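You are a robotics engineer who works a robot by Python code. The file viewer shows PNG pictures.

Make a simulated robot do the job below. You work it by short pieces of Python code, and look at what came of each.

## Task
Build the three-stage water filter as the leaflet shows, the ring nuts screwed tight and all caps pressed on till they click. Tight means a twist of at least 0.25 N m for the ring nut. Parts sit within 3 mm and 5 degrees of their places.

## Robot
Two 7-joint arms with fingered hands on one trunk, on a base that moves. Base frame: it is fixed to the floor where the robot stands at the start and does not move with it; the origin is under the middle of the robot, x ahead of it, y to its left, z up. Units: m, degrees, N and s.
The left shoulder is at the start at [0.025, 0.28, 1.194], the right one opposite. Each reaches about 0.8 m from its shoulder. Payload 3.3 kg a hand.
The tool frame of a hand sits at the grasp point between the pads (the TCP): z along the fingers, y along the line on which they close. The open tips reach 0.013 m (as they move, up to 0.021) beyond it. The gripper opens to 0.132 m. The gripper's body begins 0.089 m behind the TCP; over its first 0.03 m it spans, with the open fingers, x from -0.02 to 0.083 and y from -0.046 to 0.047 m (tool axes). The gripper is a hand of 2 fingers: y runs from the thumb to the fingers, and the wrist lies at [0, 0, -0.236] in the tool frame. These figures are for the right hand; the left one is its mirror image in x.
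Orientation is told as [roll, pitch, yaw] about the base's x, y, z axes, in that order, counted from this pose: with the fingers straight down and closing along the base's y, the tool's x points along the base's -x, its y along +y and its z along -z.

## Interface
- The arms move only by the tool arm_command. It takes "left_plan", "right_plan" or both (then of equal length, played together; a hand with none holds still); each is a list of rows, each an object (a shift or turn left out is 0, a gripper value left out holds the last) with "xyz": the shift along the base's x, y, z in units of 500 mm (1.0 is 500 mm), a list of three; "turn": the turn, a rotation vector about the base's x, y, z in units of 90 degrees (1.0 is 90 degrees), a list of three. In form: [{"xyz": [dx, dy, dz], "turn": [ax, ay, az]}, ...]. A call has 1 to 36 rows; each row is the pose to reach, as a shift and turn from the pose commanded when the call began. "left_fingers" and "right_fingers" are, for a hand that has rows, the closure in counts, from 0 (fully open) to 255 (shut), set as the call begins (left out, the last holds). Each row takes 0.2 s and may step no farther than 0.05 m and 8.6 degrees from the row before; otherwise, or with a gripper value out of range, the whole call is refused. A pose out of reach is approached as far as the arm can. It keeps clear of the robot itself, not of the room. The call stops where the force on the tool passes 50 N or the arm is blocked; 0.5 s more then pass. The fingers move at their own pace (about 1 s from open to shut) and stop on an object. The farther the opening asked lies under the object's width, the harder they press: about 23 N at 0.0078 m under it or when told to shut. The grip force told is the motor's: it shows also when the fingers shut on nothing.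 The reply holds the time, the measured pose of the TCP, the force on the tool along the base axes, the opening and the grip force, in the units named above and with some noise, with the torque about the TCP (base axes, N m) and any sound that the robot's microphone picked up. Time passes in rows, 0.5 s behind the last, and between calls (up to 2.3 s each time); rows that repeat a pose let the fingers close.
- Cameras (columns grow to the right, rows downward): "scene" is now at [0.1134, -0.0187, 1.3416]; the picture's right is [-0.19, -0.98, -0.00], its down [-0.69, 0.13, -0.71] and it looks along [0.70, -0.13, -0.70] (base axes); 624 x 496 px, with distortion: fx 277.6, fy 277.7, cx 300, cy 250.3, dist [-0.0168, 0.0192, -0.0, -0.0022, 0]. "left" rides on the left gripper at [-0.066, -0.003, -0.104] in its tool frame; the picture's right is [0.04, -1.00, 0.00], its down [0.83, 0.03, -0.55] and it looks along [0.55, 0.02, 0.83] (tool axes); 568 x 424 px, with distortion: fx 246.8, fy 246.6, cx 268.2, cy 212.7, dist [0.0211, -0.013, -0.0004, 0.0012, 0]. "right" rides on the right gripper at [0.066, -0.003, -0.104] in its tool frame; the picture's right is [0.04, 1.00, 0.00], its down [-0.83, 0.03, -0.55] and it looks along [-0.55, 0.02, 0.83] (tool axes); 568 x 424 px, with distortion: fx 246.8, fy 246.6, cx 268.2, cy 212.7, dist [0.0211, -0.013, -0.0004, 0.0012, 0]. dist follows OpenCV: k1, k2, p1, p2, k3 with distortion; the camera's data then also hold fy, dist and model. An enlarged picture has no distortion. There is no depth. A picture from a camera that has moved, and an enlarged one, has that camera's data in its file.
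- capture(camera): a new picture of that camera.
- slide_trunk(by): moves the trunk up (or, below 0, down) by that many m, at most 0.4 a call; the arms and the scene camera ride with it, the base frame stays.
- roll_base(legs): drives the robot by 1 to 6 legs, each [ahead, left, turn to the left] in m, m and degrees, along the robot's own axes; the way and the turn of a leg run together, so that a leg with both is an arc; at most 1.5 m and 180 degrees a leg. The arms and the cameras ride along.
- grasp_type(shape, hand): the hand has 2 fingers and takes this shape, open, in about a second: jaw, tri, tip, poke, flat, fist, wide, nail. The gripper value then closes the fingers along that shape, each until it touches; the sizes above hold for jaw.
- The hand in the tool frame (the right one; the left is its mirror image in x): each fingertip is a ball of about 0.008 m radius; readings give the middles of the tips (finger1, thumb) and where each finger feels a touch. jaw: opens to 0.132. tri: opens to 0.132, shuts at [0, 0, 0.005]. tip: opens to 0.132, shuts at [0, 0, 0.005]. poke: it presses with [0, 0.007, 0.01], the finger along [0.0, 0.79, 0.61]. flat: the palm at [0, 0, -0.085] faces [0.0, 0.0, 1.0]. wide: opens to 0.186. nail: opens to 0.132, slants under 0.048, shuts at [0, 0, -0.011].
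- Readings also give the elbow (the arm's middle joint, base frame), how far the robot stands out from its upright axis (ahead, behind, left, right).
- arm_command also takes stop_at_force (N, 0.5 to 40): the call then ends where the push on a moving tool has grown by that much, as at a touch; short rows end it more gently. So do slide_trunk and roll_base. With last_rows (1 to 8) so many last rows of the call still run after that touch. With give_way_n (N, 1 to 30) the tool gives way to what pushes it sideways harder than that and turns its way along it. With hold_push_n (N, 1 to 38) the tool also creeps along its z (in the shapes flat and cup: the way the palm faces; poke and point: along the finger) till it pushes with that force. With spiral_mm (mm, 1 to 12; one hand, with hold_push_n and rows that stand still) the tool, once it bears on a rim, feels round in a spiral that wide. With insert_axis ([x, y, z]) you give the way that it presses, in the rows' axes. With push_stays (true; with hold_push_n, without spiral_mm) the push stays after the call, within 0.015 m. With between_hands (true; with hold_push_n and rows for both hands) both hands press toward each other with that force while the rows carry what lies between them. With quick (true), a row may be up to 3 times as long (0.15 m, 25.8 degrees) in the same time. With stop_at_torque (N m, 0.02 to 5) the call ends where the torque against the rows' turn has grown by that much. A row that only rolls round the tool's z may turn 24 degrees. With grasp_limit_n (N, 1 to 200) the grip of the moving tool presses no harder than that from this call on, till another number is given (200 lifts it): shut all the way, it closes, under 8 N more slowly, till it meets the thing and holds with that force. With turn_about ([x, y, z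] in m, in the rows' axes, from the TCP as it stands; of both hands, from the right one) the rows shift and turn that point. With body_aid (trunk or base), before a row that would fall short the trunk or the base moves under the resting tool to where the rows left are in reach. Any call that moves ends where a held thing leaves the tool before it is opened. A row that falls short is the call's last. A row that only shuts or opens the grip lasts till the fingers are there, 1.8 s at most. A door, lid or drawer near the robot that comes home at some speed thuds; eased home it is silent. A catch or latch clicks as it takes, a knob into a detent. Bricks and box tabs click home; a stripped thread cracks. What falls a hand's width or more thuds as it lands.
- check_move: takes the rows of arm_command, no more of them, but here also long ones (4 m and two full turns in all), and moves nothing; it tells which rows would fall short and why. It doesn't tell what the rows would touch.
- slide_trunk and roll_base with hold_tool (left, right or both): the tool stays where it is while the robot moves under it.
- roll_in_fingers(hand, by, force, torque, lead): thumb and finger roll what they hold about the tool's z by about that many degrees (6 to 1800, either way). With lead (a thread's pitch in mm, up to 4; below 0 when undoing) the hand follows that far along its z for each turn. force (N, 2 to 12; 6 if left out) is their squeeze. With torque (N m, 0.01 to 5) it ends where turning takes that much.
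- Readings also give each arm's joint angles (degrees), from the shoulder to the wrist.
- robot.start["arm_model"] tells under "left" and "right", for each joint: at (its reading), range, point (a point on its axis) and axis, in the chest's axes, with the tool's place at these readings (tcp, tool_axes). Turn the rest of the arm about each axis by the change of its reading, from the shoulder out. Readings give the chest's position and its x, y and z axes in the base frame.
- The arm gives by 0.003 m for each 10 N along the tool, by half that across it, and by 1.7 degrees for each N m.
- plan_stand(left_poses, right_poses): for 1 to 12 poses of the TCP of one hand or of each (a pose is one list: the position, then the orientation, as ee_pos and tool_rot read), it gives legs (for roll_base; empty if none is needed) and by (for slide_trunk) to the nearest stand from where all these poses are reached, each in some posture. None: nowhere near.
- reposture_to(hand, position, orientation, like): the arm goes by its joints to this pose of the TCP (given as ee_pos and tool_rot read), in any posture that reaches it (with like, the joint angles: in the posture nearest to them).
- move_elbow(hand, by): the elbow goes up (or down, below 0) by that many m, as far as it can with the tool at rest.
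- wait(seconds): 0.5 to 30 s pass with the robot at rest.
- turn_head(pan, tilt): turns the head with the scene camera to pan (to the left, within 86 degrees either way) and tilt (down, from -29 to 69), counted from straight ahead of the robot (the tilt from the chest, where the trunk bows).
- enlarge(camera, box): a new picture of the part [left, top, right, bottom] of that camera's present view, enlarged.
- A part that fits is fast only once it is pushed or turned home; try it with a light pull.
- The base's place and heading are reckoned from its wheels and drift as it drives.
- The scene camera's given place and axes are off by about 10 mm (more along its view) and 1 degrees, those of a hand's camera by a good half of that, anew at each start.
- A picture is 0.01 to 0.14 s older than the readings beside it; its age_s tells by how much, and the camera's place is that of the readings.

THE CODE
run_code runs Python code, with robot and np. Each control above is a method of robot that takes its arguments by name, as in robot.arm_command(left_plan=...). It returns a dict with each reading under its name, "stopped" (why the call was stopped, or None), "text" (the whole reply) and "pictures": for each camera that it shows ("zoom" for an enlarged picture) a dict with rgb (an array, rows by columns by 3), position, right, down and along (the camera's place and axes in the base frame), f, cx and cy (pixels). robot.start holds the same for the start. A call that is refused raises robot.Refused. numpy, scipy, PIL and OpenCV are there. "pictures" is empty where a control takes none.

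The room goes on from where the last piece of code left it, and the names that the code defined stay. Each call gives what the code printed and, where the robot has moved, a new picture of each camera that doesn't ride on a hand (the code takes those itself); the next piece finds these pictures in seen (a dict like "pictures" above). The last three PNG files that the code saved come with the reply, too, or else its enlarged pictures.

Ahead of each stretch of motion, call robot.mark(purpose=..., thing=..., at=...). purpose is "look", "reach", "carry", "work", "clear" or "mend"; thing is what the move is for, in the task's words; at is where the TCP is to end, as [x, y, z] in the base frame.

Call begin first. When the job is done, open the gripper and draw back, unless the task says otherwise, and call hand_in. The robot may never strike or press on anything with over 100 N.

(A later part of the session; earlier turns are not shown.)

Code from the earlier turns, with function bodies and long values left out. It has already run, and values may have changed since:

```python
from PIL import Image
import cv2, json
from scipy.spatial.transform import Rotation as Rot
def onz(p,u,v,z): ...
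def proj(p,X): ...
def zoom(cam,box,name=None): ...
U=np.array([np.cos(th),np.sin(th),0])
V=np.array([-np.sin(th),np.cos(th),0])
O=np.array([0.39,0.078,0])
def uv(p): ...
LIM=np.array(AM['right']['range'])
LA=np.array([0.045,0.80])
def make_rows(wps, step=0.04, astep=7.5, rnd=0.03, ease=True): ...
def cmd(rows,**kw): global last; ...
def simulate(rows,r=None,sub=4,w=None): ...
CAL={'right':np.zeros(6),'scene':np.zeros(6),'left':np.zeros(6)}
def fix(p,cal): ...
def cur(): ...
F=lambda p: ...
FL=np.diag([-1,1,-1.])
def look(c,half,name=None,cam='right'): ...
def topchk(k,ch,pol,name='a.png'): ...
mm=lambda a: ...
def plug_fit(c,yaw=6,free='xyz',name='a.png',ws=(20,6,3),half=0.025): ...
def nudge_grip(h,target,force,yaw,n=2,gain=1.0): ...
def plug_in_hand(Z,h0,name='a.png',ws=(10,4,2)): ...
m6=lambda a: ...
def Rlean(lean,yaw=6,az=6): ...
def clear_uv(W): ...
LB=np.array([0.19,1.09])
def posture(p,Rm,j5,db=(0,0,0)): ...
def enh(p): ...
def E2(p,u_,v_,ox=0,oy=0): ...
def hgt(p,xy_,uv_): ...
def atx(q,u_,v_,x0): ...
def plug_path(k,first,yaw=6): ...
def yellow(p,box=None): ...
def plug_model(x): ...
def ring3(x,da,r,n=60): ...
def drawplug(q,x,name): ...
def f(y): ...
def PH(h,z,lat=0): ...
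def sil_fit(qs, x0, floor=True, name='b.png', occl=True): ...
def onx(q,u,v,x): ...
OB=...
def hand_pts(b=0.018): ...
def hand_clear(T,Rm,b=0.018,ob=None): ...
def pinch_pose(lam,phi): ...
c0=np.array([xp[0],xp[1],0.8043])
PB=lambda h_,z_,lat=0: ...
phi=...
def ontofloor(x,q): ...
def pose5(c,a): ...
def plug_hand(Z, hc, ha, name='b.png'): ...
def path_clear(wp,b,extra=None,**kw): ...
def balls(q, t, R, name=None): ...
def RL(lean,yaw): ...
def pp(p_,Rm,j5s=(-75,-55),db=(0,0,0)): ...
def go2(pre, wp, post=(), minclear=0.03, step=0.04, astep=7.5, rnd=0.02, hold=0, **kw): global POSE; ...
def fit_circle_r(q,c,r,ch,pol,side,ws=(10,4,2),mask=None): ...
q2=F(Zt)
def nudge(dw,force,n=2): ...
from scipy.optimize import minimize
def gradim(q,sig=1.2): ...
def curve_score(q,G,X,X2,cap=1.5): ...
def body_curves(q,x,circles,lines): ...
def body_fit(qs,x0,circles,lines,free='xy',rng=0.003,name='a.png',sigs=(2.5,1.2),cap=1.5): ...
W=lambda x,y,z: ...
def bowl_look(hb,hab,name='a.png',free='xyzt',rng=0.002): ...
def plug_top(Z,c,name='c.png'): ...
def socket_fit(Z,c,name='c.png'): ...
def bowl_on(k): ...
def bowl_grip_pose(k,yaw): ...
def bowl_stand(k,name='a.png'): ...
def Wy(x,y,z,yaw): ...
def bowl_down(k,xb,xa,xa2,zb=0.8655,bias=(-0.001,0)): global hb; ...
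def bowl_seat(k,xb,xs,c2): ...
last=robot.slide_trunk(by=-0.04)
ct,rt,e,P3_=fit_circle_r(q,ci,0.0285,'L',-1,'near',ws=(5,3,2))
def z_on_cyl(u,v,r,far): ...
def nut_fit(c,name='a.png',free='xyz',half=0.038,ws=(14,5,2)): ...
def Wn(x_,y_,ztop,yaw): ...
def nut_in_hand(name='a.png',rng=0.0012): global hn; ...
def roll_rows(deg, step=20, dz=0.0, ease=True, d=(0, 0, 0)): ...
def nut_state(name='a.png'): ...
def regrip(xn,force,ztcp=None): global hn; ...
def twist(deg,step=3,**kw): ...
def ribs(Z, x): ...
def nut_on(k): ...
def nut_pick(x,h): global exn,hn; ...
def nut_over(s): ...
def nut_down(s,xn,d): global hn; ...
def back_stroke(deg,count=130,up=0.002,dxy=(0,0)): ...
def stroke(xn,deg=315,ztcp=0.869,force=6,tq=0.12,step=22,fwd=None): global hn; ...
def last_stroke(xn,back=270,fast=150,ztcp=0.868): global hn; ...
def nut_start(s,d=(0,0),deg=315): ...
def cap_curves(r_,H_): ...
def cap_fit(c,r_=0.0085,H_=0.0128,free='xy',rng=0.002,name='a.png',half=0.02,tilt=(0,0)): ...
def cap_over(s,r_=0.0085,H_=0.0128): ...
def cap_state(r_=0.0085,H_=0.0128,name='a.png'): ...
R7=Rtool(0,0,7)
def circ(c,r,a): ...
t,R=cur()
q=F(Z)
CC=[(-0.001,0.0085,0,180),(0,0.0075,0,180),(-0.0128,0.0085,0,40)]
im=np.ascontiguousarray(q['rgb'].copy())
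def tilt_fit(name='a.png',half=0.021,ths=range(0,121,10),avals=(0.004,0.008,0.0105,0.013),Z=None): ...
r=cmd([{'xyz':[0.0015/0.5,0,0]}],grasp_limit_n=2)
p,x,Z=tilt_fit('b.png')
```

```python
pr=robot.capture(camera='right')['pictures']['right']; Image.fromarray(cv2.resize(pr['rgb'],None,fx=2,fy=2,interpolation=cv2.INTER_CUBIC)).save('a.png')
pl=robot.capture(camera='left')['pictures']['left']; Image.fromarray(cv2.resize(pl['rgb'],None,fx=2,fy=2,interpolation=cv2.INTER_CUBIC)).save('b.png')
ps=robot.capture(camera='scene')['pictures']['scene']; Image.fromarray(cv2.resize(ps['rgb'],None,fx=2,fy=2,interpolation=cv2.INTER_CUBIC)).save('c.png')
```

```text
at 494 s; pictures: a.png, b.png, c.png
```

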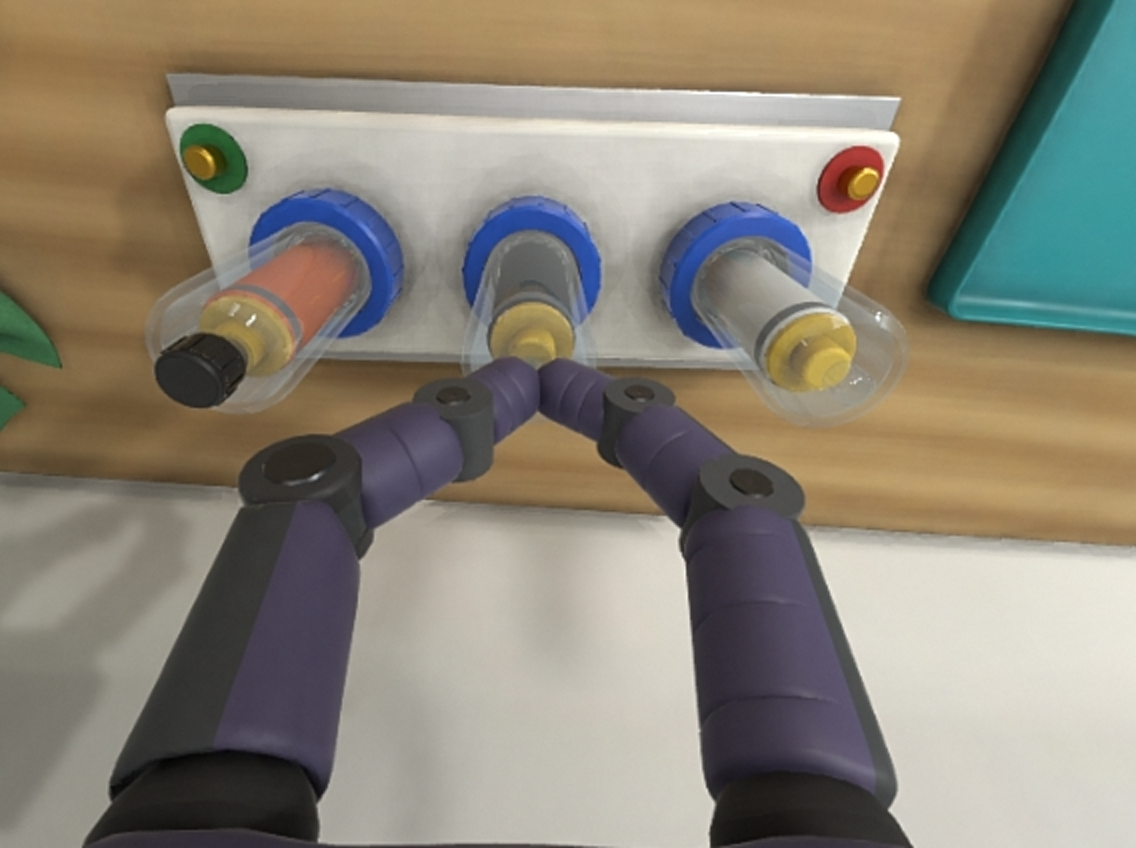

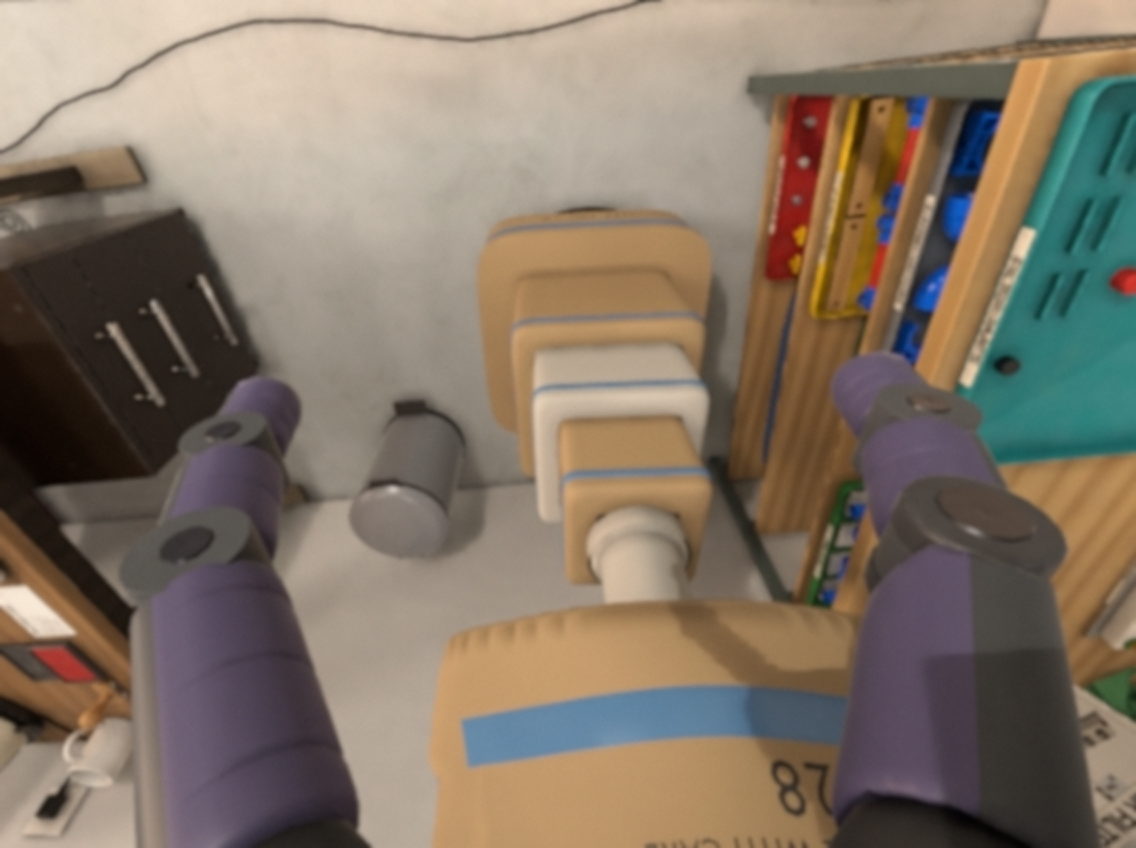

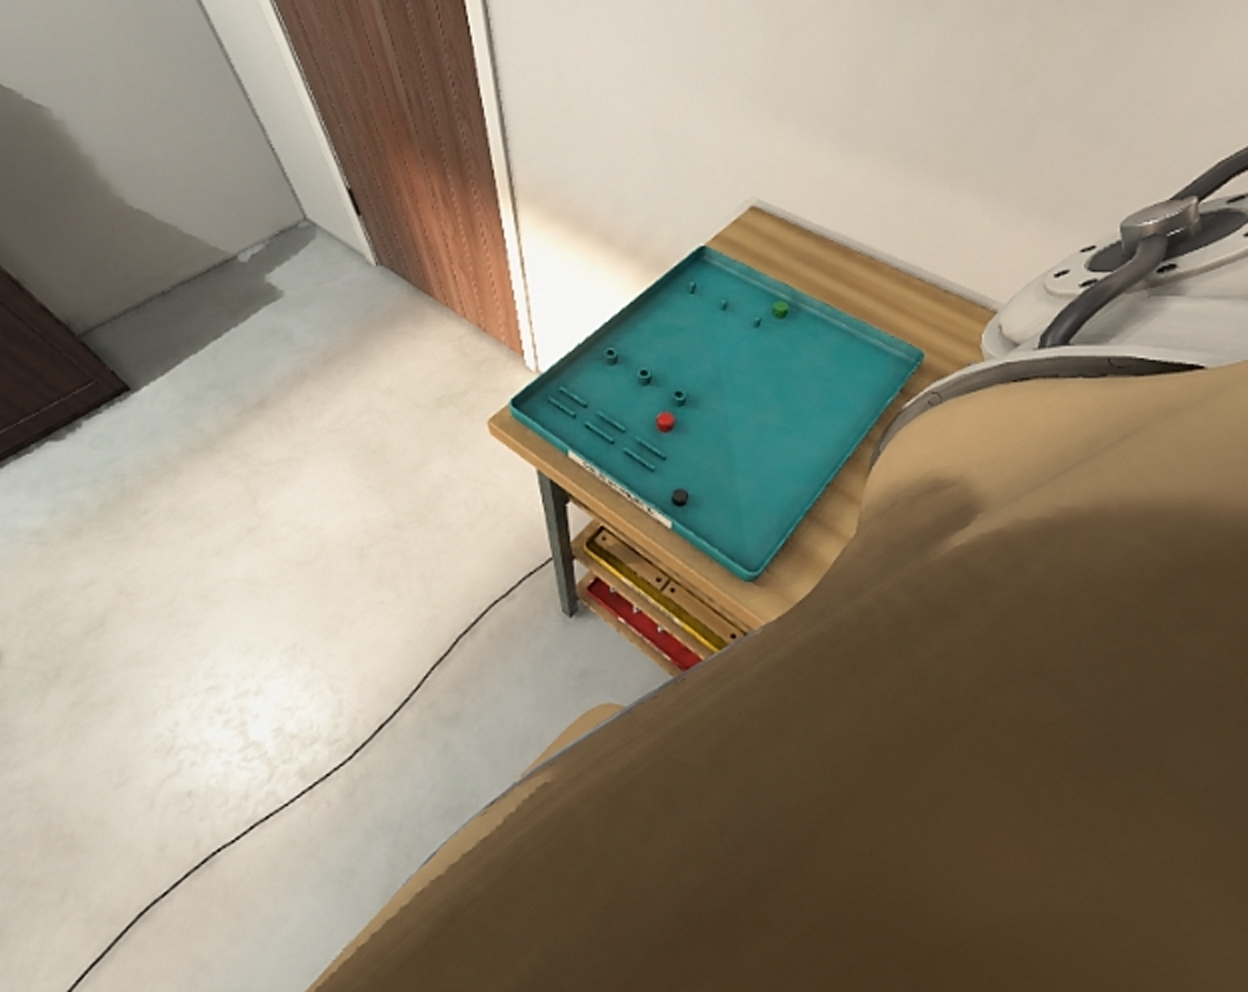

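```python
z1=zoom('left',[400,200,568,325],'a.png')
z2=zoom('left',[300,130,500,280],'b.png')
z3=zoom('left',[430,290,568,393],'c.png')
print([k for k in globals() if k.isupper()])
```

```text
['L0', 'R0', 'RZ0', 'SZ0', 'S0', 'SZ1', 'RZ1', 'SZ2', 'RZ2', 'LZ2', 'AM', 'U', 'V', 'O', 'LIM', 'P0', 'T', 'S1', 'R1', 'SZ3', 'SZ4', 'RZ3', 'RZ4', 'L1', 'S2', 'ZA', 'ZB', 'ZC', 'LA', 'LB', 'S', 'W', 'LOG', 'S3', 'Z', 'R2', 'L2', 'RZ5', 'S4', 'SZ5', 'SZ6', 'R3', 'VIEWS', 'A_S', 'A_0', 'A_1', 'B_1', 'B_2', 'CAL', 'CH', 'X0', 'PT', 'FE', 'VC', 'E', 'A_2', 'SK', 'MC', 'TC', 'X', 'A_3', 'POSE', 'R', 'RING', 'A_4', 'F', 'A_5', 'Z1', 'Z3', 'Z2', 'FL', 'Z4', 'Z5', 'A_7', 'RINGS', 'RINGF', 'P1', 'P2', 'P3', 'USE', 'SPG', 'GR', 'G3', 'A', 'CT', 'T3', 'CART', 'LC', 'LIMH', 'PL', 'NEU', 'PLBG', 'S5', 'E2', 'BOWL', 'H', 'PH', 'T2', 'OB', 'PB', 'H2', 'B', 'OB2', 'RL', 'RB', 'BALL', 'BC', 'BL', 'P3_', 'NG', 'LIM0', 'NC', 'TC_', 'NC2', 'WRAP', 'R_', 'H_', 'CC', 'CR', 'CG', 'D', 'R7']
at 497 s; pictures: a.png, b.png, c.png
```

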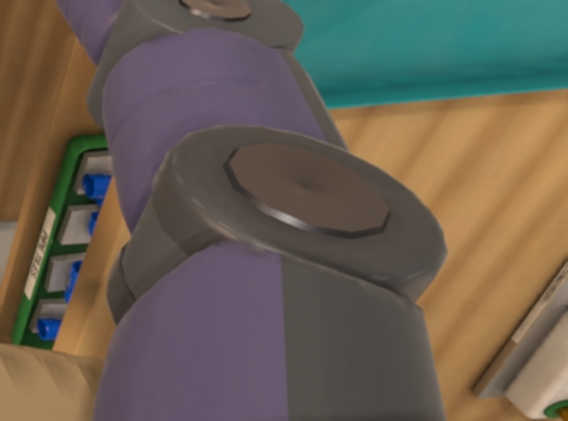

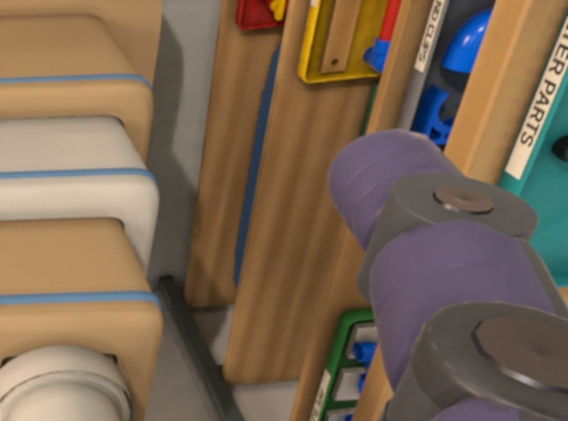

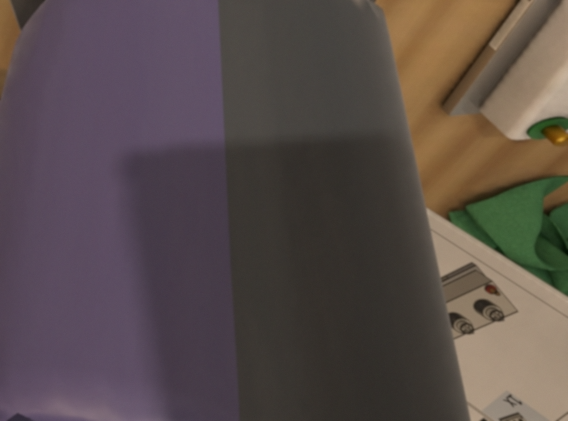

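```python
def ortho(q,z=0.80,xr=(0.35,1.10),yr=(-0.95,0.15),res=0.0015):
    xs=np.arange(xr[1],xr[0],-res); ys=np.arange(yr[1],yr[0],-res); Xg,Yg=np.meshgrid(xs,ys,indexing='ij'); Pw=np.stack([Xg.ravel(),Yg.ravel(),np.full(Xg.size,z)],1)
    u=proj(q,Pw).astype(np.float32); d=(Pw-q['position']); dep=d@q['along']; bad=(dep<0.45*np.linalg.norm(d,axis=1)); u[bad]=-10
    im=cv2.remap(q['rgb'],u[:,0].reshape(Xg.shape),u[:,1].reshape(Xg.shape),cv2.INTER_LINEAR); im=np.ascontiguousarray(im)
    for x_ in np.arange(np.ceil(xr[0]*10)/10,xr[1],0.1):
        i=int((xr[1]-x_)/res); cv2.line(im,(0,i),(8,i),(255,255,0),1); cv2.putText(im,'%.1f'%x_,(10,i+4),0,0.35,(255,255,0))
    for y_ in np.arange(np.ceil(yr[0]*10)/10,yr[1],0.1):
        j=int((yr[1]-y_)/res); cv2.line(im,(j,0),(j,8),(255,255,0),1); cv2.putText(im,'%.1f'%y_,(j-12,20),0,0.35,(255,255,0))
    return im
print(CAL.keys())
Image.fromarray(ortho(fix(pr,CAL['right']))).save('a.png'); Image.fromarray(ortho(pl)).save('b.png')
```

```text
dict_keys(['right', 'scene', 'left'])
at 497 s; pictures: a.png, b.png
```

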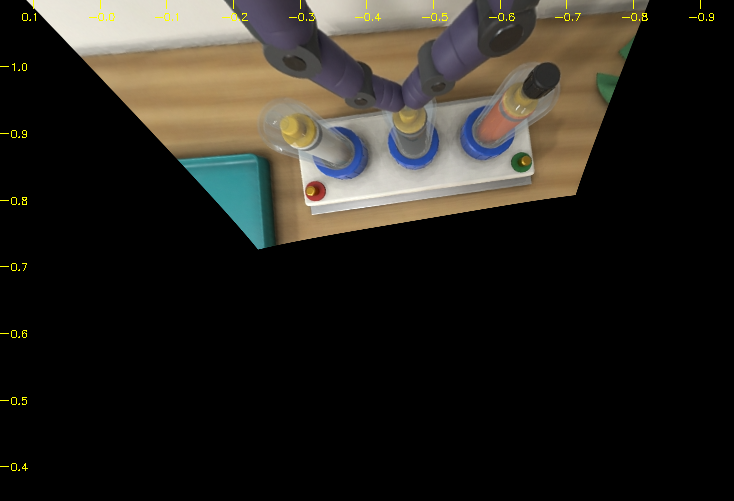

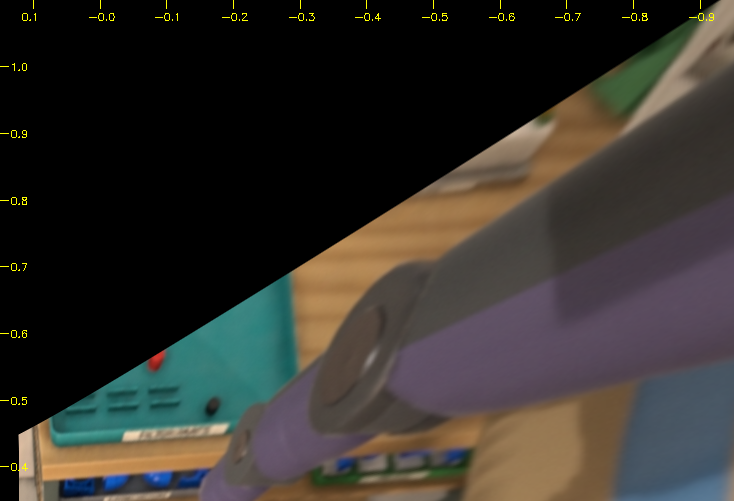

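```python
robot.mark(purpose='mend',thing='find the dropped second black cap on the table',at=[0.70,-0.40,0.94])
wp2=[(np.array([0.83,-0.46,0.978]),R7),(np.array([0.76,-0.425,0.955]),R7),(np.array([0.70,-0.385,0.935]),R7)]
r=go2([[0,0,0.006],[-0.001,0,0.014]],wp2,right_fingers=200)
pr=robot.capture(camera='right')['pictures']['right']; Image.fromarray(cv2.resize(pr['rgb'],None,fx=2,fy=2,interpolation=cv2.INTER_CUBIC)).save('a.png')
Image.fromarray(ortho(fix(pr,CAL['right']))).save('b.png')
```

```text
rows 8 min clear [0.053 0.153 0.042] err 0.0 end q [ 63. 140. -81. 128. -69.  11.  74.] every row is in reach
t 499.4 pos [ 0.7015 -0.3844  0.931 ] rot [0.0, -0.1, 6.8] F [0.1, -0.1, -0.4] T [0.01, 0.04, -0.01] gap 0.0284 gf 0.1
   q [62.9, 140.0, -81.2, 127.9, -68.6, 10.4, 75.2] elbow uv [ 0.161 -0.66   1.307] stopped None
   > right joints allow a turn about the tool's z of: [90.0, -250.0]
at 499 s; pictures: scene, a.png, b.png
```

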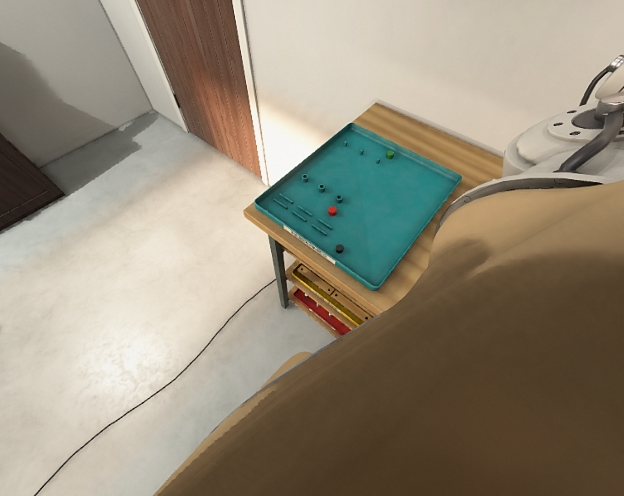

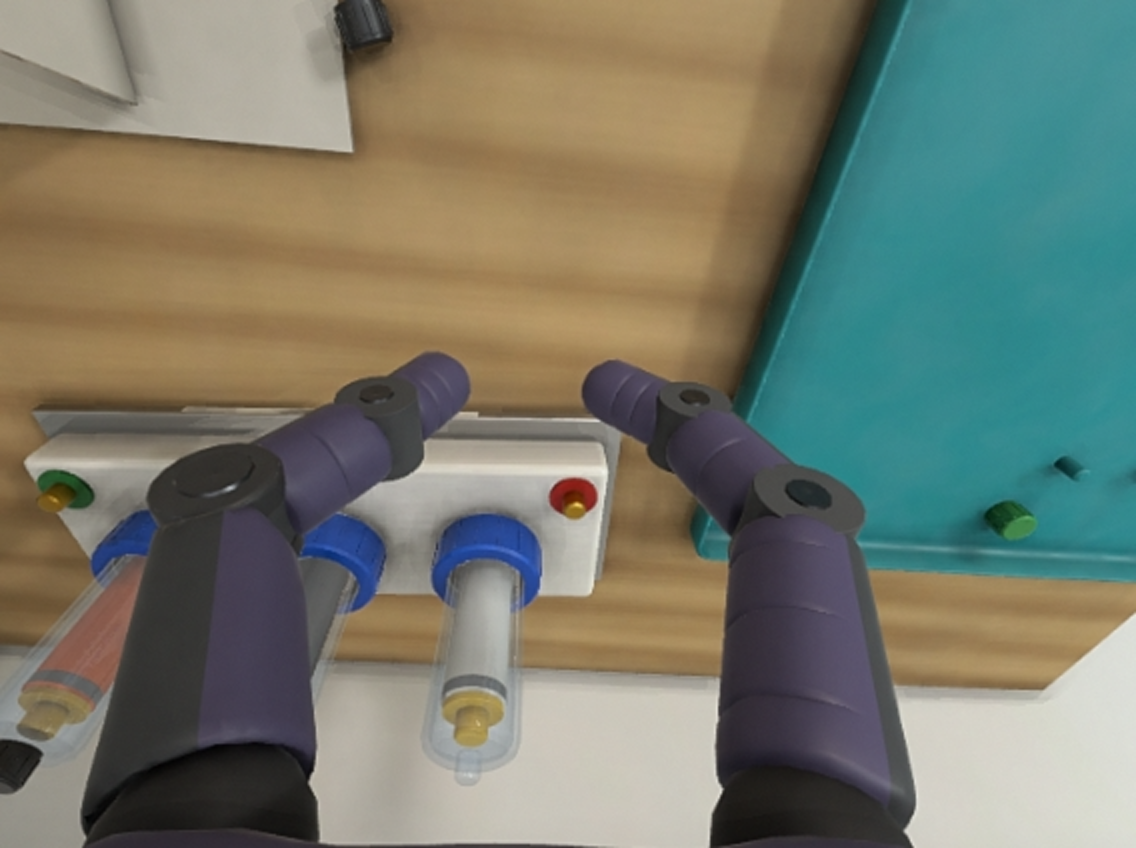

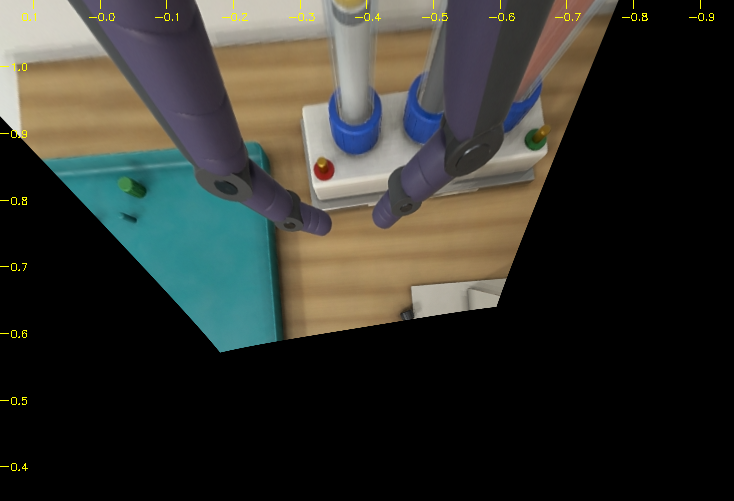

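```python
z1=look([0.628,-0.46,0.808],0.02,'a.png')
z2=look([0.65,-0.52,0.81],0.07,'b.png')
print(U,V,O,LIM)
```

```text
[0.9947 0.1028 0.    ] [-0.1028  0.9947  0.    ] [0.39  0.078 0.   ] [[ -66.  170.]
 [ -20.  144.]
 [-147.  147.]
 [   2.  144.]
 [ -82.   82.]
 [-115.  115.]
 [-172.  172.]]
at 499 s; pictures: a.png, b.png
```

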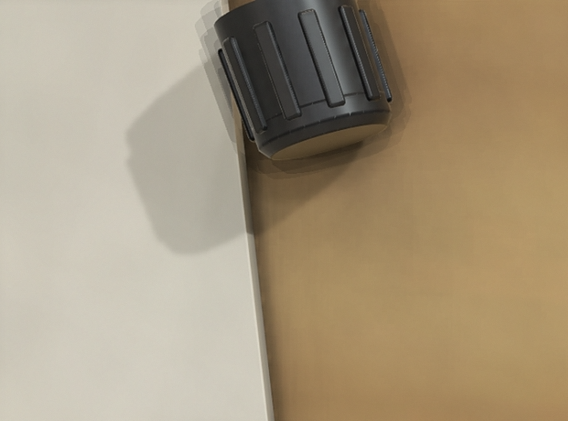

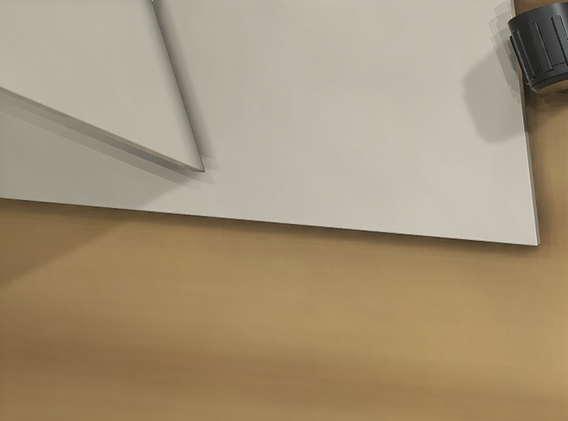

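```python
def lie_fit(Z,c0,phi0,z=0.8087,free_z=False,name='a.png',rng=2):
    q=F(Z); Gs={sg:gradim(q,sg) for sg in (3.0,1.2)}
    CCl=[(-0.001,0.0085,0,75),(0,0.0074,0,180),(-0.0128,0.0085,0,80)]; LN=[(-0.002,0.0089,-0.012,0.0089,14)]
    def X(p): a=np.radians(phi0+p[2]); return np.r_[c0[0]+p[0]/1000,c0[1]+p[1]/1000,z+(p[3]/1000 if free_z else 0),-np.pi/2*np.sin(a),np.pi/2*np.cos(a)]
    S=lambda p,sg:curve_score(q,Gs[sg],*body_curves(q,X(p),CCl,LN),4*1.2/sg)[0]
    g=np.arange(-rng,rng+.01,0.5); st=sorted(([a,b,f,0] for a in g for b in g for f in (-8,-4,0,4,8)),key=lambda p:-S(p,3.0)); res=[]
    for p in st[:5]:
        p=np.array(p,float)
        for sg in (3.0,1.2):
            r_=minimize(lambda y:-S(y,sg),p,method='Nelder-Mead',options={'initial_simplex':np.vstack([p,p+np.diag([.4,.4,3,.6])]),'xatol':0.03,'fatol':0.05,'maxfev':300}); p=r_.x
        res.append((-r_.fun,p))
    sc,p=max(res,key=lambda a:a[0]); x=X(p); im=np.ascontiguousarray(q['rgb'].copy())
    for u in proj(q,body_curves(q,x,CCl,LN)[0]): cv2.circle(im,(int(round(u[0])),int(round(u[1]))),0,(255,0,0),-1)
    Image.fromarray(im).save(name); print('top',x[:3].round(4),'azimuth %.1f score %d'%(phi0+p[2],sc)); return x[:3],phi0+p[2]
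q=F(z1); c0=onz(q,[330,141],0.8087); c0=np.ravel(c0); print(c0)
ct,phi=lie_fit(z1,c0,20)
q2=F(z2); print('plate corner',onz(q2,[534,244],0.802),'plate edge',onz(q2,[522,120],0.802),'sheet foot',onz(q2,[204,171],0.802))
for lam in (-25,-35,-40):
    Rm=Rlean(lam,phi,phi); print(lam,pp(ct+[0,0,0.004],Rm))
for P_ in ([0.76,-0.19,0.817],[0.72,-0.20,0.817],[0.74,-0.33,0.813]):
    for yw in (7,20): print(P_,yw,pp(np.array(P_),Rlean(35,yw,yw)))
```

```text
Traceback (most recent call last):
  File "code286", line 15, in <module>
    q=F(z1); c0=onz(q,[330,141],0.8087); c0=np.ravel(c0); print(c0)
                ~~~^^^^^^^^^^^^^^^^^^^^
TypeError: onz() missing 1 required positional argument: 'z'
at 499 s; pictures: none, as the robot has not moved
```

```python
q=F(z1); c0=np.ravel(onz(q,330,141,0.8087)); print(c0)
ct,phi=lie_fit(z1,c0,20)
q2=F(z2); print('plate corner',onz(q2,534,244,0.802),'plate edge',onz(q2,522,120,0.802),'sheet foot',onz(q2,204,171,0.802))
for lam in (-25,-35,-40):
    Rm=Rlean(lam,phi,phi); print(lam,pp(ct+[0,0,0.004],Rm))
for P_ in ([0.76,-0.19,0.817],[0.72,-0.20,0.817],[0.74,-0.33,0.813]):
    for yw in (7,20): print(P_,yw,pp(np.array(P_),Rlean(35,yw,yw)))
print(LA,LB)
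```

```text
[ 0.6346 -0.4546  0.8087]
top [ 0.6359 -0.4559  0.8087] azimuth 10.2 score 135
plate corner [ 0.671  -0.4661  0.802 ] plate edge [ 0.6437 -0.4679  0.802 ] sheet foot [ 0.6679 -0.5492  0.802 ]
-25 [88, 131, -119, 103, -75, 15, 48] ok shelf 0.178 leaf 0.021 | [69, 126, -120, 106, -55, 21, 54] ok shelf 0.128 leaf 0.035
-35 [86, 121, -126, 89, -75, 28, 42] ok shelf 0.168 leaf 0.036 | [67, 115, -124, 93, -55, 36, 50] ok shelf 0.131 leaf 0.052
-40 [87, 114, -133, 81, -75, 37, 37] ok shelf 0.170 leaf 0.041 | [66, 110, -128, 86, -55, 45, 47] ok shelf 0.139 leaf 0.056
[0.76, -0.19, 0.817] 7 [57, 86, -88, 113, -75, -47, 114] ok shelf 0.178 leaf 0.084 | [-54, 111, 4, 115, -55, -39, 124] ok shelf 0.119 leaf 0.145
[0.76, -0.19, 0.817] 20 [140, 116, -151, 116, -75, -58, 74] ok shelf 0.252 leaf -0.022 | [81, 95, -116, 118, -55, -50, 87] ok shelf 0.164 leaf 0.068
[0.72, -0.2, 0.817] 7 [106, 74, -148, 122, -75, -45, 137] ok shelf 0.153 leaf 0.128 | [-63, 123, 4, 123, -55, -41, 143] ok shelf 0.117 leaf 0.174
[0.72, -0.2, 0.817] 20 [144, 97, -174, 125, -75, -57, 104] ok shelf 0.196 leaf 0.051 | [-47, 103, -1, 126, -55, -53, 111] ok shelf 0.132 leaf 0.121
[0.74, -0.33, 0.813] 7 [117, 136, -133, 131, -75, -64, 77] ok shelf 0.274 leaf -0.058 | [95, 121, -134, 131, -55, -62, 84] ok shelf 0.190 leaf -0.011
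[0.74, -0.33, 0.813] 20 [140, 171, -110, 130, -75, -60, 14] ok shelf 0.320 leaf -0.046 | [124, 161, -122, 131, -55, -57, 19] ok shelf 0.320 leaf -0.049
[0.045 0.8  ] [0.19 1.09]
at 499 s; pictures: a.png
```

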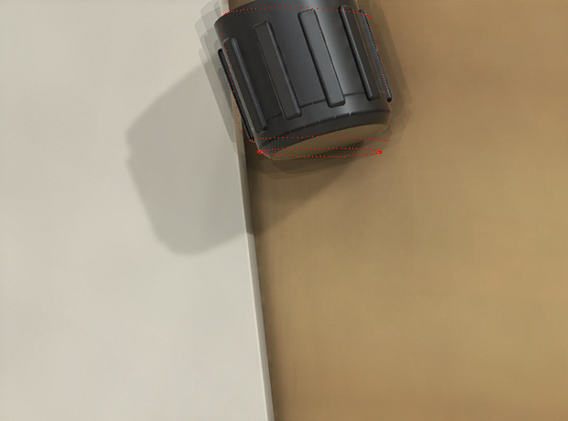

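```python
def sheet_clear(T_,Rm,b=0.022):
    S=hand_pts(b); S=np.vstack([S,[(0,0,z_,0.052) for z_ in (0.17,0.2,0.236)],[(-0.066,yy,0.106,0.022) for yy in (-0.02,0.02)]]); Wd=T_+S[:,:3]@(Rm@FL).T; Q=np.array([uv(p_) for p_ in Wd])
    tt=np.clip(((Q[:,[0,2]]-LA)@(LB-LA))/((LB-LA)@(LB-LA)),0,1); c=LA+tt[:,None]*(LB-LA)
    d=np.linalg.norm(Q-np.stack([c[:,0],np.clip(Q[:,1],-1.0,-0.565),c[:,1]],1),axis=1)-S[:,3]
    dp=np.maximum(Q[:,1]+0.645,0)-S[:,3]
    db=[]
    for k in ('s1','s2','s3'):
        x_,y_,r_,top=OB[k]; dr=np.hypot(Wd[:,0]-x_,Wd[:,1]-y_)-r_; dz=Wd[:,2]-0.961; db.append((np.hypot(np.maximum(dr,0),np.maximum(dz,0))-S[:,3]).min())
    return round(d.min(),3),round(dp.min(),3),round(min(db),3),round((Wd[:,2]-S[:,3]).min()-0.80,4)
def rows_clear(rows,b=0.022):
    t,R=cur(); o=simulate(rows)
    for r_,a in zip(rows,o):
        T_=t+np.array(r_['xyz'])*0.5; Rm=Rot.from_rotvec(np.array(r_.get('turn',[0,0,0]))*np.pi/2).as_matrix()@R
        print(T_.round(3),a[0].round(0),round(a[1],4),np.round(a[2],3),'sheet/prop/bowls/table',[float(v) for v in sheet_clear(T_,Rm,b)])
Rp=Rlean(-35,14,14); cm=np.array([0.6312,-0.4572,0.8087]); Th=cm+Rp@np.array([0,0,-0.005])+[0,0,0.032]
wp=[(np.array([0.668,-0.405,0.885]),Rlean(-22,11,11)),(Th,Rp)]
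rows=make_rows(wp,0.04,7.5,0.02); rows_clear(rows); print(robot.check_move(right_plan=rows)['text'][:200]); print(Th,sheet_clear(Th-[0,0,0.032],Rp))
```

```text
[ 0.694 -0.389  0.922] [ 63. 138. -84. 124. -69.  14.  72.] 0.0 [0.106 0.169 0.043] sheet/prop/bowls/table [0.035, 0.091, 0.127, 0.1054]
[ 0.684 -0.396  0.907] [ 63. 135. -88. 118. -69.  19.  67.] 0.0 [0.104 0.181 0.049] sheet/prop/bowls/table [0.035, 0.086, 0.114, 0.0909]
[ 0.673 -0.403  0.892] [ 62. 130. -93. 112. -69.  24.  61.] 0.0 [0.102 0.196 0.058] sheet/prop/bowls/table [0.037, 0.081, 0.093, 0.0761]
[ 0.659 -0.419  0.874] [  62.  126. -100.  106.  -67.   29.   55.] 0.0 [0.104 0.213 0.065] sheet/prop/bowls/table [0.036, 0.067, 0.075, 0.0588]
[ 0.641 -0.446  0.853] [  62.  122. -109.  100.  -65.   33.   48.] 0.0 [0.111 0.23  0.068] sheet/prop/bowls/table [0.036, 0.043, 0.064, 0.0386]
[ 0.634 -0.457  0.845] [  63.  120. -114.   98.  -63.   35.   46.] 0.0 [0.116 0.24  0.063] sheet/prop/bowls/table [0.038, 0.034, 0.059, 0.0305]
every row is in reach
right fingertips at the last pose, as now bent (base frame): [[0.627, -0.436, 0.841], [0.638, -0.479, 0.841]]
[ 0.634  -0.4565  0.8448] (np.float64(0.053), np.float64(0.034), np.float64(0.04), np.float64(-0.0015))
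at 499 s; pictures: scene
```

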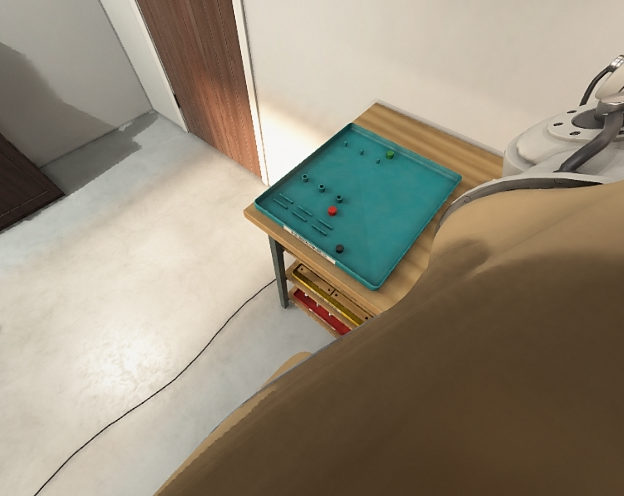

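```python
robot.mark(purpose='mend',thing='pick up the fallen second black cap',at=[0.634,-0.457,0.813])
r=go2([],wp)
Z=look(cm,0.024,'b.png'); t,R=cur(); print(t,last['right_fingertips'])
def lie_fit2(Zs,c0,phi0,name='a.png',rng=2,z0=0.8087,H0=0.0128,freeH=True,freez=False):
    qs=[F(Z) for Z in Zs]; Gs=[{sg:gradim(q,sg) for sg in (3.0,1.2)} for q in qs]
    def X(p):
        a=np.radians(phi0+p[2]); e=np.pi/2-np.radians(p[3]); return np.r_[c0[0]+p[0]/1000,c0[1]+p[1]/1000,z0+(p[5]/1000 if freez else 0),-e*np.sin(a),e*np.cos(a)]
    def M(p):
        H=H0+(p[4]/1000 if freeH else 0); return [(-0.001,0.0085,0,75),(0,0.0074,0,75),(-H,0.0085,0,80)],[(-0.003,0.0089,-0.011,0.0089,14)]
    S=lambda p,sg:sum(curve_score(q,G[sg],*body_curves(q,X(p),*M(p)),4*1.2/sg)[0] for q,G in zip(qs,Gs))
    g=np.arange(-rng,rng+.01,0.5); st=sorted(([a,b,f,0,h,0] for a in g for b in g for f in (-10,-5,0,5,10) for h in ((0,1.5) if freeH else (0,))),key=lambda p:-S(p,3.0)); res=[]
    for p in st[:6]:
        p=np.array(p,float)
        for sg in (3.0,1.2):
            r_=minimize(lambda y:-S(y,sg),p,method='Nelder-Mead',options={'initial_simplex':np.vstack([p,p+np.diag([.4,.4,3,3,.5,.5])]),'xatol':0.03,'fatol':0.05,'maxfev':400}); p=r_.x
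        res.append((-r_.fun,p))
    sc,p=max(res,key=lambda a:a[0]); x=X(p); ims=[]
    for q in qs:
        im=np.ascontiguousarray(q['rgb'].copy())
        for u in proj(q,body_curves(q,x,*M(p))[0]): cv2.circle(im,(int(round(u[0])),int(round(u[1]))),0,(255,0,0),-1)
        ims.append(im)
    Image.fromarray(np.hstack(ims)).save(name); print('top',x[:3].round(4),'azimuth %.1f elev %.1f H %.1f score %d'%(phi0+p[2],p[3],H0*1000+p[4]*freeH,sc)); return x[:3],phi0+p[2],p[3]
ct,phi,el=lie_fit2([Z],ct,18,rng=3)
```

```text
rows 6 min clear [0.102 0.169 0.043] err 0.0 end q [  63.  120. -114.   98.  -63.   35.   46.] every row is in reach
t 501.1 pos [ 0.6346 -0.4548  0.8466] rot [0.2, 35.3, 14.0] F [0.8, -0.4, 0.1] T [0.0, -0.03, 0.02] gap 0.0284 gf 0.0
   q [61.5, 119.6, -113.5, 98.3, -62.4, 35.7, 46.4] elbow uv [ 0.224 -0.597  1.256] stopped None
   > right joints allow a turn about the tool's z of: [130.0, -240.0]
[ 0.6329 -0.4556  0.8454] [[-0.0003, 0.0224, 0.0049], [-0.0004, -0.0231, 0.0058]]
top [ 0.6349 -0.455   0.8087] azimuth 22.6 elev 0.8 H 12.9 score 141
at 501 s; pictures: scene, b.png, a.png
```

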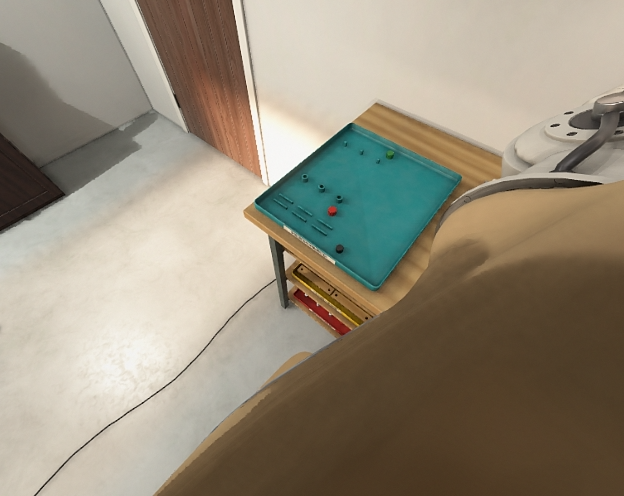

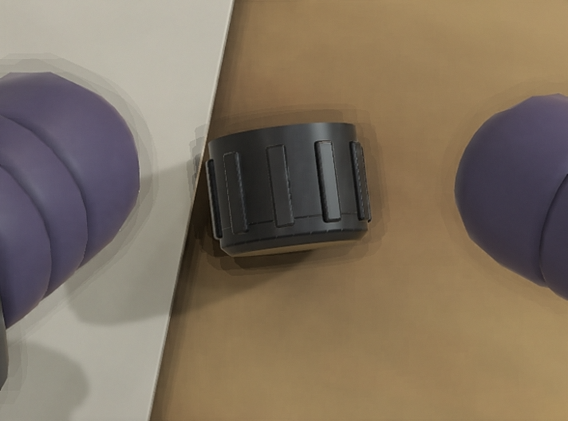

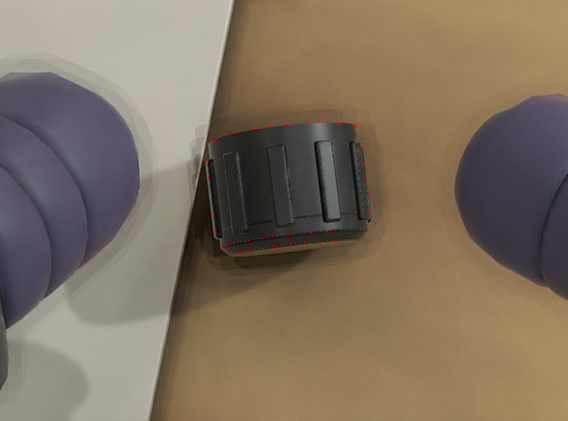

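```python
av=np.array([np.cos(np.radians(phi)),np.sin(np.radians(phi)),0])
Rp=Rot.from_rotvec(-av*np.radians(4.5)).as_matrix()@Rlean(-35,phi,phi)
BM=np.array([-0.0005,-0.0003,0.0053])   # middle of the tips in the tool frame
Pm=ct-0.005*av; Tg=Pm-Rp@BM
print(Tg,sheet_clear(Tg,Rp,0.02),[ (Tg+Rp@np.array([0,y_,0.0053])).round(4) for y_ in (0.02,-0.02)])
wp=[(Tg+[0,0,0.018],Rp),(Tg+[0,0,0.0055],Rp)]
rows=make_rows(wp,0.012,5,0.005); rows_clear(rows,0.02)
r=go2([],wp,step=0.012,astep=5,rnd=0.005,right_fingers=207)
Z2_=look(Pm,0.024,'b.png'); t,R=cur()
ct2,phi2,el2=lie_fit2([Z2_],ct,phi,rng=2,freeH=False)
print(t,last['right_fingertips'],[(t+R@np.array(f_)).round(4) for f_ in last['right_fingertips']])
print(balls(F(Z2_),t,R,'c.png'),[proj(F(Z2_),t+R@np.array([0,f_[1],f_[2]])) for f_ in last['right_fingertips']])
```

```text
[ 0.6324 -0.4553  0.8133] (np.float64(0.051), np.float64(0.044), np.float64(0.045), np.float64(-0.0007)) [array([ 0.6221, -0.4384,  0.8074]), array([ 0.6374, -0.4752,  0.8105])]
[ 0.633 -0.455  0.841] [  61.  118. -113.   99.  -63.   34.   47.] 0.0 [0.114 0.245 0.063] sheet/prop/bowls/table [0.039, 0.038, 0.056, 0.0275]
[ 0.633 -0.455  0.834] [  60.  115. -112.  100.  -64.   30.   47.] 0.0 [0.117 0.256 0.064] sheet/prop/bowls/table [0.042, 0.042, 0.054, 0.0206]
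[ 0.632 -0.455  0.823] [  60.  113. -114.  100.  -63.   28.   48.] 0.0 [0.122 0.267 0.063] sheet/prop/bowls/table [0.046, 0.044, 0.05, 0.0093]
[ 0.632 -0.455  0.819] [  61.  112. -115.   99.  -62.   28.   48.] 0.0 [0.124 0.271 0.061] sheet/prop/bowls/table [0.048, 0.044, 0.047, 0.0048]
rows 4 min clear [0.114 0.245 0.061] err 0.0 end q [  61.  112. -115.   99.  -62.   28.   48.] every row is in reach
t 502.2 pos [ 0.6344 -0.456   0.8189] rot [-5.3, 35.0, 19.6] F [-0.6, 0.0, 0.0] T [-0.04, 0.01, 0.02] gap 0.0252 gf 0.2
   q [59.9, 111.9, -114.7, 98.9, -61.4, 28.8, 47.5] elbow uv [ 0.244 -0.571  1.238] stopped None
   > right joints allow a turn about the tool's z of: [130.0, -230.0]
top [ 0.6351 -0.4545  0.8087] azimuth 22.4 elev -2.1 H 12.8 score 138
[ 0.6334 -0.4566  0.8183] [[-0.0001, 0.0187, 0.0039], [0.0, -0.0199, 0.0048]] [array([ 0.6242, -0.4405,  0.8136]), array([ 0.6386, -0.4762,  0.8159])]
[(array([438.0758, 216.7751]), np.float64(72.9323448673898)), (array([ 96.0507, 208.2648]), np.float64(72.41320355306684))] [array([[442.1108, 218.3655]]), array([[ 86.6401, 200.9742]])]
at 502 s; pictures: scene, b.png, a.png, c.png
```

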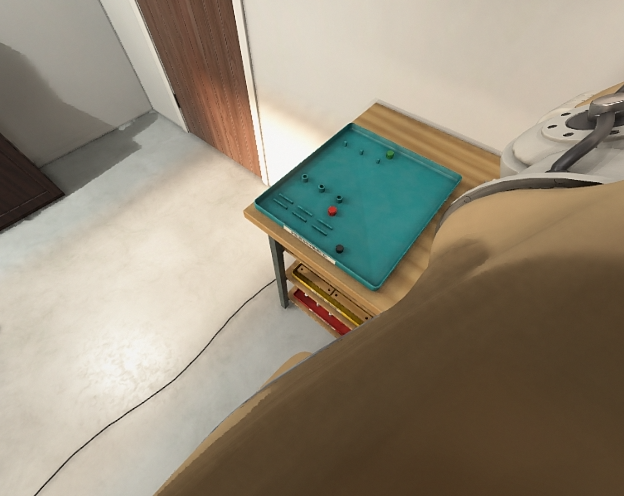

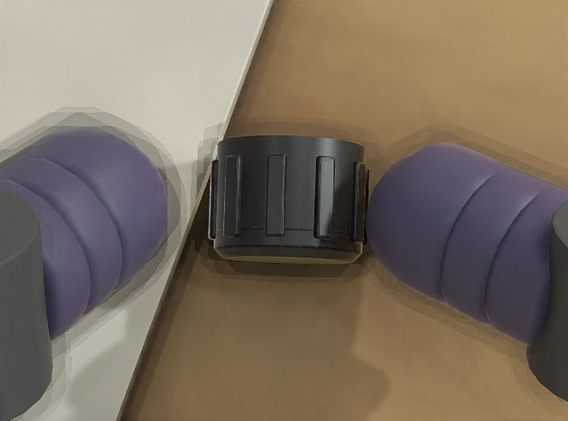

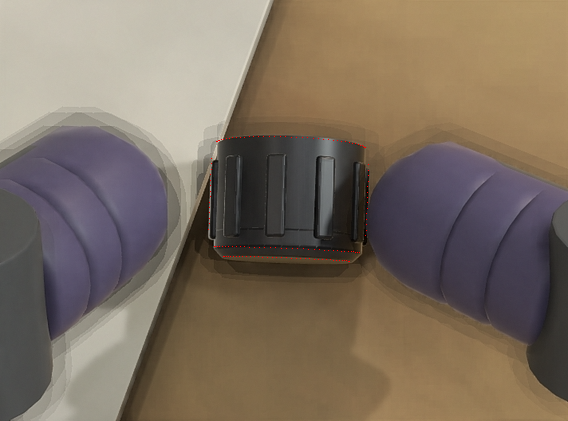

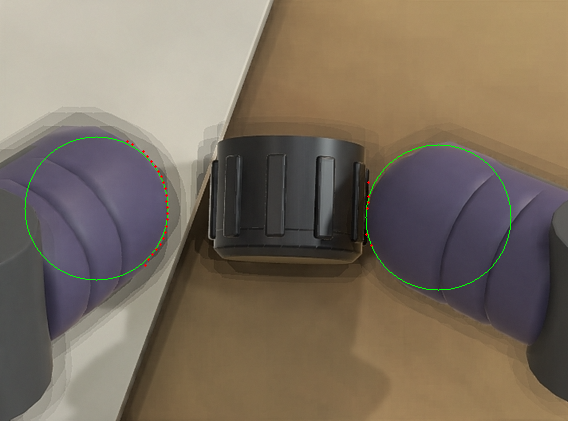

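```python
lv=np.array([-av[1],av[0],0])
d=lv*0.0021
r=cmd([{'xyz':((d+[0,0,-z_])/0.5).tolist()} for z_ in (0.001,0.003,0.0045,0.0055,0.0062)],stop_at_force=1.2)
Z3_=look(Pm,0.024,'b.png'); t,R=cur()
ct3,phi3,el3=lie_fit2([Z3_],ct2,phi,rng=2,freeH=False,freez=True)
print(t,last['right_fingertips'],[(t+R@np.array(f_)).round(4) for f_ in last['right_fingertips']])
print(balls(F(Z3_),t,R,'c.png'),proj(F(Z3_),ct3-0.005*av))
```

```text
t 503.6 pos [ 0.634  -0.4529  0.8147] rot [-5.3, 34.8, 19.7] F [0.5, 0.1, 0.3] T [-0.01, 0.02, 0.02] gap 0.0257 gf 0.0
   q [60.0, 111.2, -115.1, 98.5, -60.7, 28.8, 47.9] elbow uv [ 0.244 -0.566  1.235] stopped stopped in row 4 (right hand): the force on the tool changed by as much as was asked; the commanded pose now lies on the row's line, as far along as the tool got
   > right_touch: [[-0.0054, 0.0184, 0.014], [-0.0057, -0.024, 0.0138]]
   > right joints allow a turn about the tool's z of: [130.0, -230.0]
   > stopped in row 4 (right hand): the force on the tool changed by as much as was asked; the commanded pose now lies on the row's line, as far along as the tool got
top [ 0.6352 -0.4534  0.8076] azimuth 22.8 elev 0.1 H 12.8 score 139
[ 0.6335 -0.4531  0.8148] [[-0.0004, 0.0191, 0.0055], [0.0, -0.0205, 0.0047]] [array([ 0.6237, -0.4369,  0.8086]), array([ 0.6391, -0.4732,  0.8125])]
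[(array([482.5266, 238.2372]), np.float64(70.47652262343914)), (array([110.5046, 222.0681]), np.float64(70.75515496273451))] [[295.227  221.5497]]
at 504 s; pictures: scene, b.png, a.png, c.png
```

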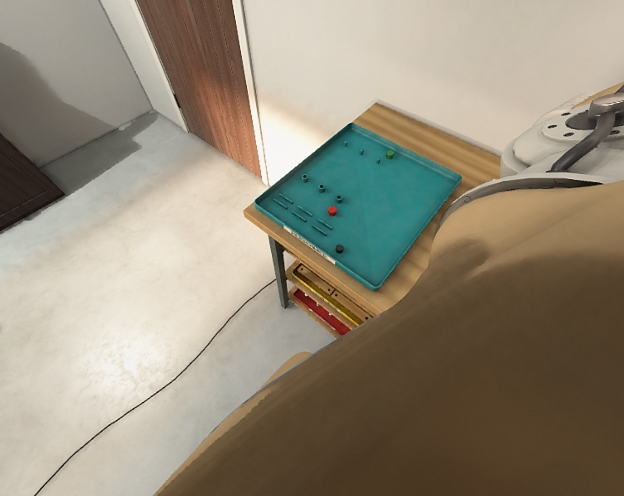

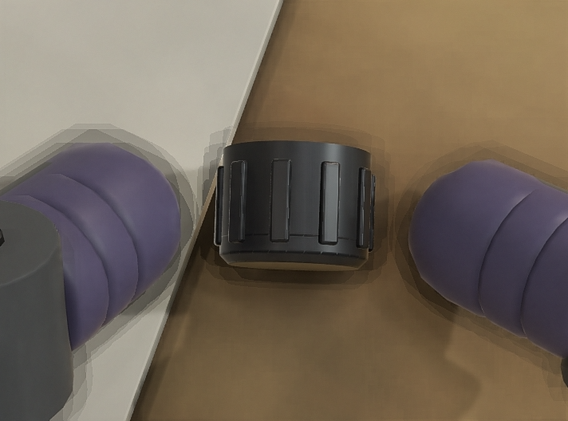

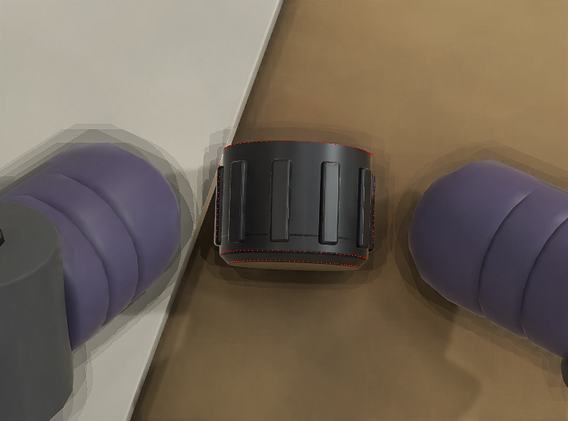

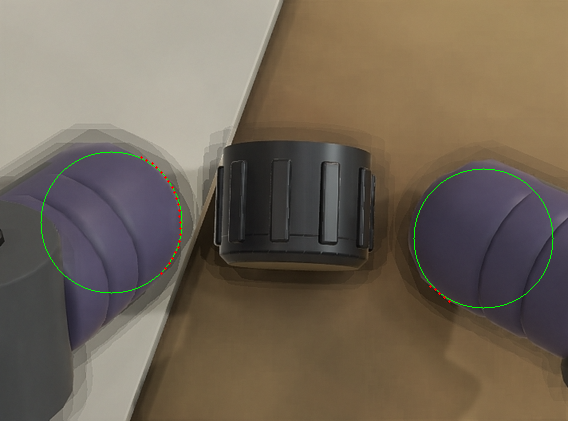

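```python
r=nudge(-av*0.0008+np.array([0,0,0.0003]),1.5,2)
r=cmd([{'xyz':[0,y_/0.5,0]} for y_ in (0.004,0.012,0.020,0.024)])
Pm2=Pm+[0,0.024,0]
Z3_=look(Pm2,0.024,'b.png'); t,R=cur()
ct3,phi3,el3=lie_fit2([Z3_],ct2+[0,0.024,0],phi,rng=3,freeH=False,freez=True)
print(t,last['right_fingertips'],[(t+R@np.array(f_)).round(4) for f_ in last['right_fingertips']])
```

```text
t 504.8 pos [ 0.6332 -0.4539  0.8172] rot [-5.4, 34.9, 19.7] F [-0.2, -0.6, 1.1] T [-0.04, 0.04, 0.01] gap 0.0127 gf 2.1
   q [60.0, 111.4, -115.1, 98.9, -60.7, 28.7, 48.0] elbow uv [ 0.245 -0.567  1.236] stopped None
   > right_touch: [[-0.002, 0.008, 0.0051], [-0.0024, -0.0112, 0.0101]]
   > right joints allow a turn about the tool's z of: [130.0, -230.0]
t 506.0 pos [ 0.6333 -0.4301  0.8169] rot [-5.4, 34.9, 19.7] F [-0.3, 0.6, 0.0] T [0.01, -0.02, 0.02] gap 0.0128 gf 0.8
   q [60.2, 109.0, -111.8, 98.2, -62.9, 29.2, 50.4] elbow uv [ 0.248 -0.557  1.23 ] stopped None
   > right_touch: [[-0.0011, 0.0069, 0.006], [-0.0017, -0.0081, 0.0073]]
   > right joints allow a turn about the tool's z of: [120.0, -230.0]
top [ 0.6366 -0.4302  0.8074] azimuth 20.7 elev 0.3 H 12.8 score 123
[ 0.634  -0.4309  0.8159] [[0.0003, 0.0153, 0.0048], [-0.0004, -0.0145, 0.005]] [array([ 0.6255, -0.4183,  0.811 ]), array([ 0.6374, -0.4455,  0.8127])]
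at 506 s; pictures: scene, b.png, a.png
```

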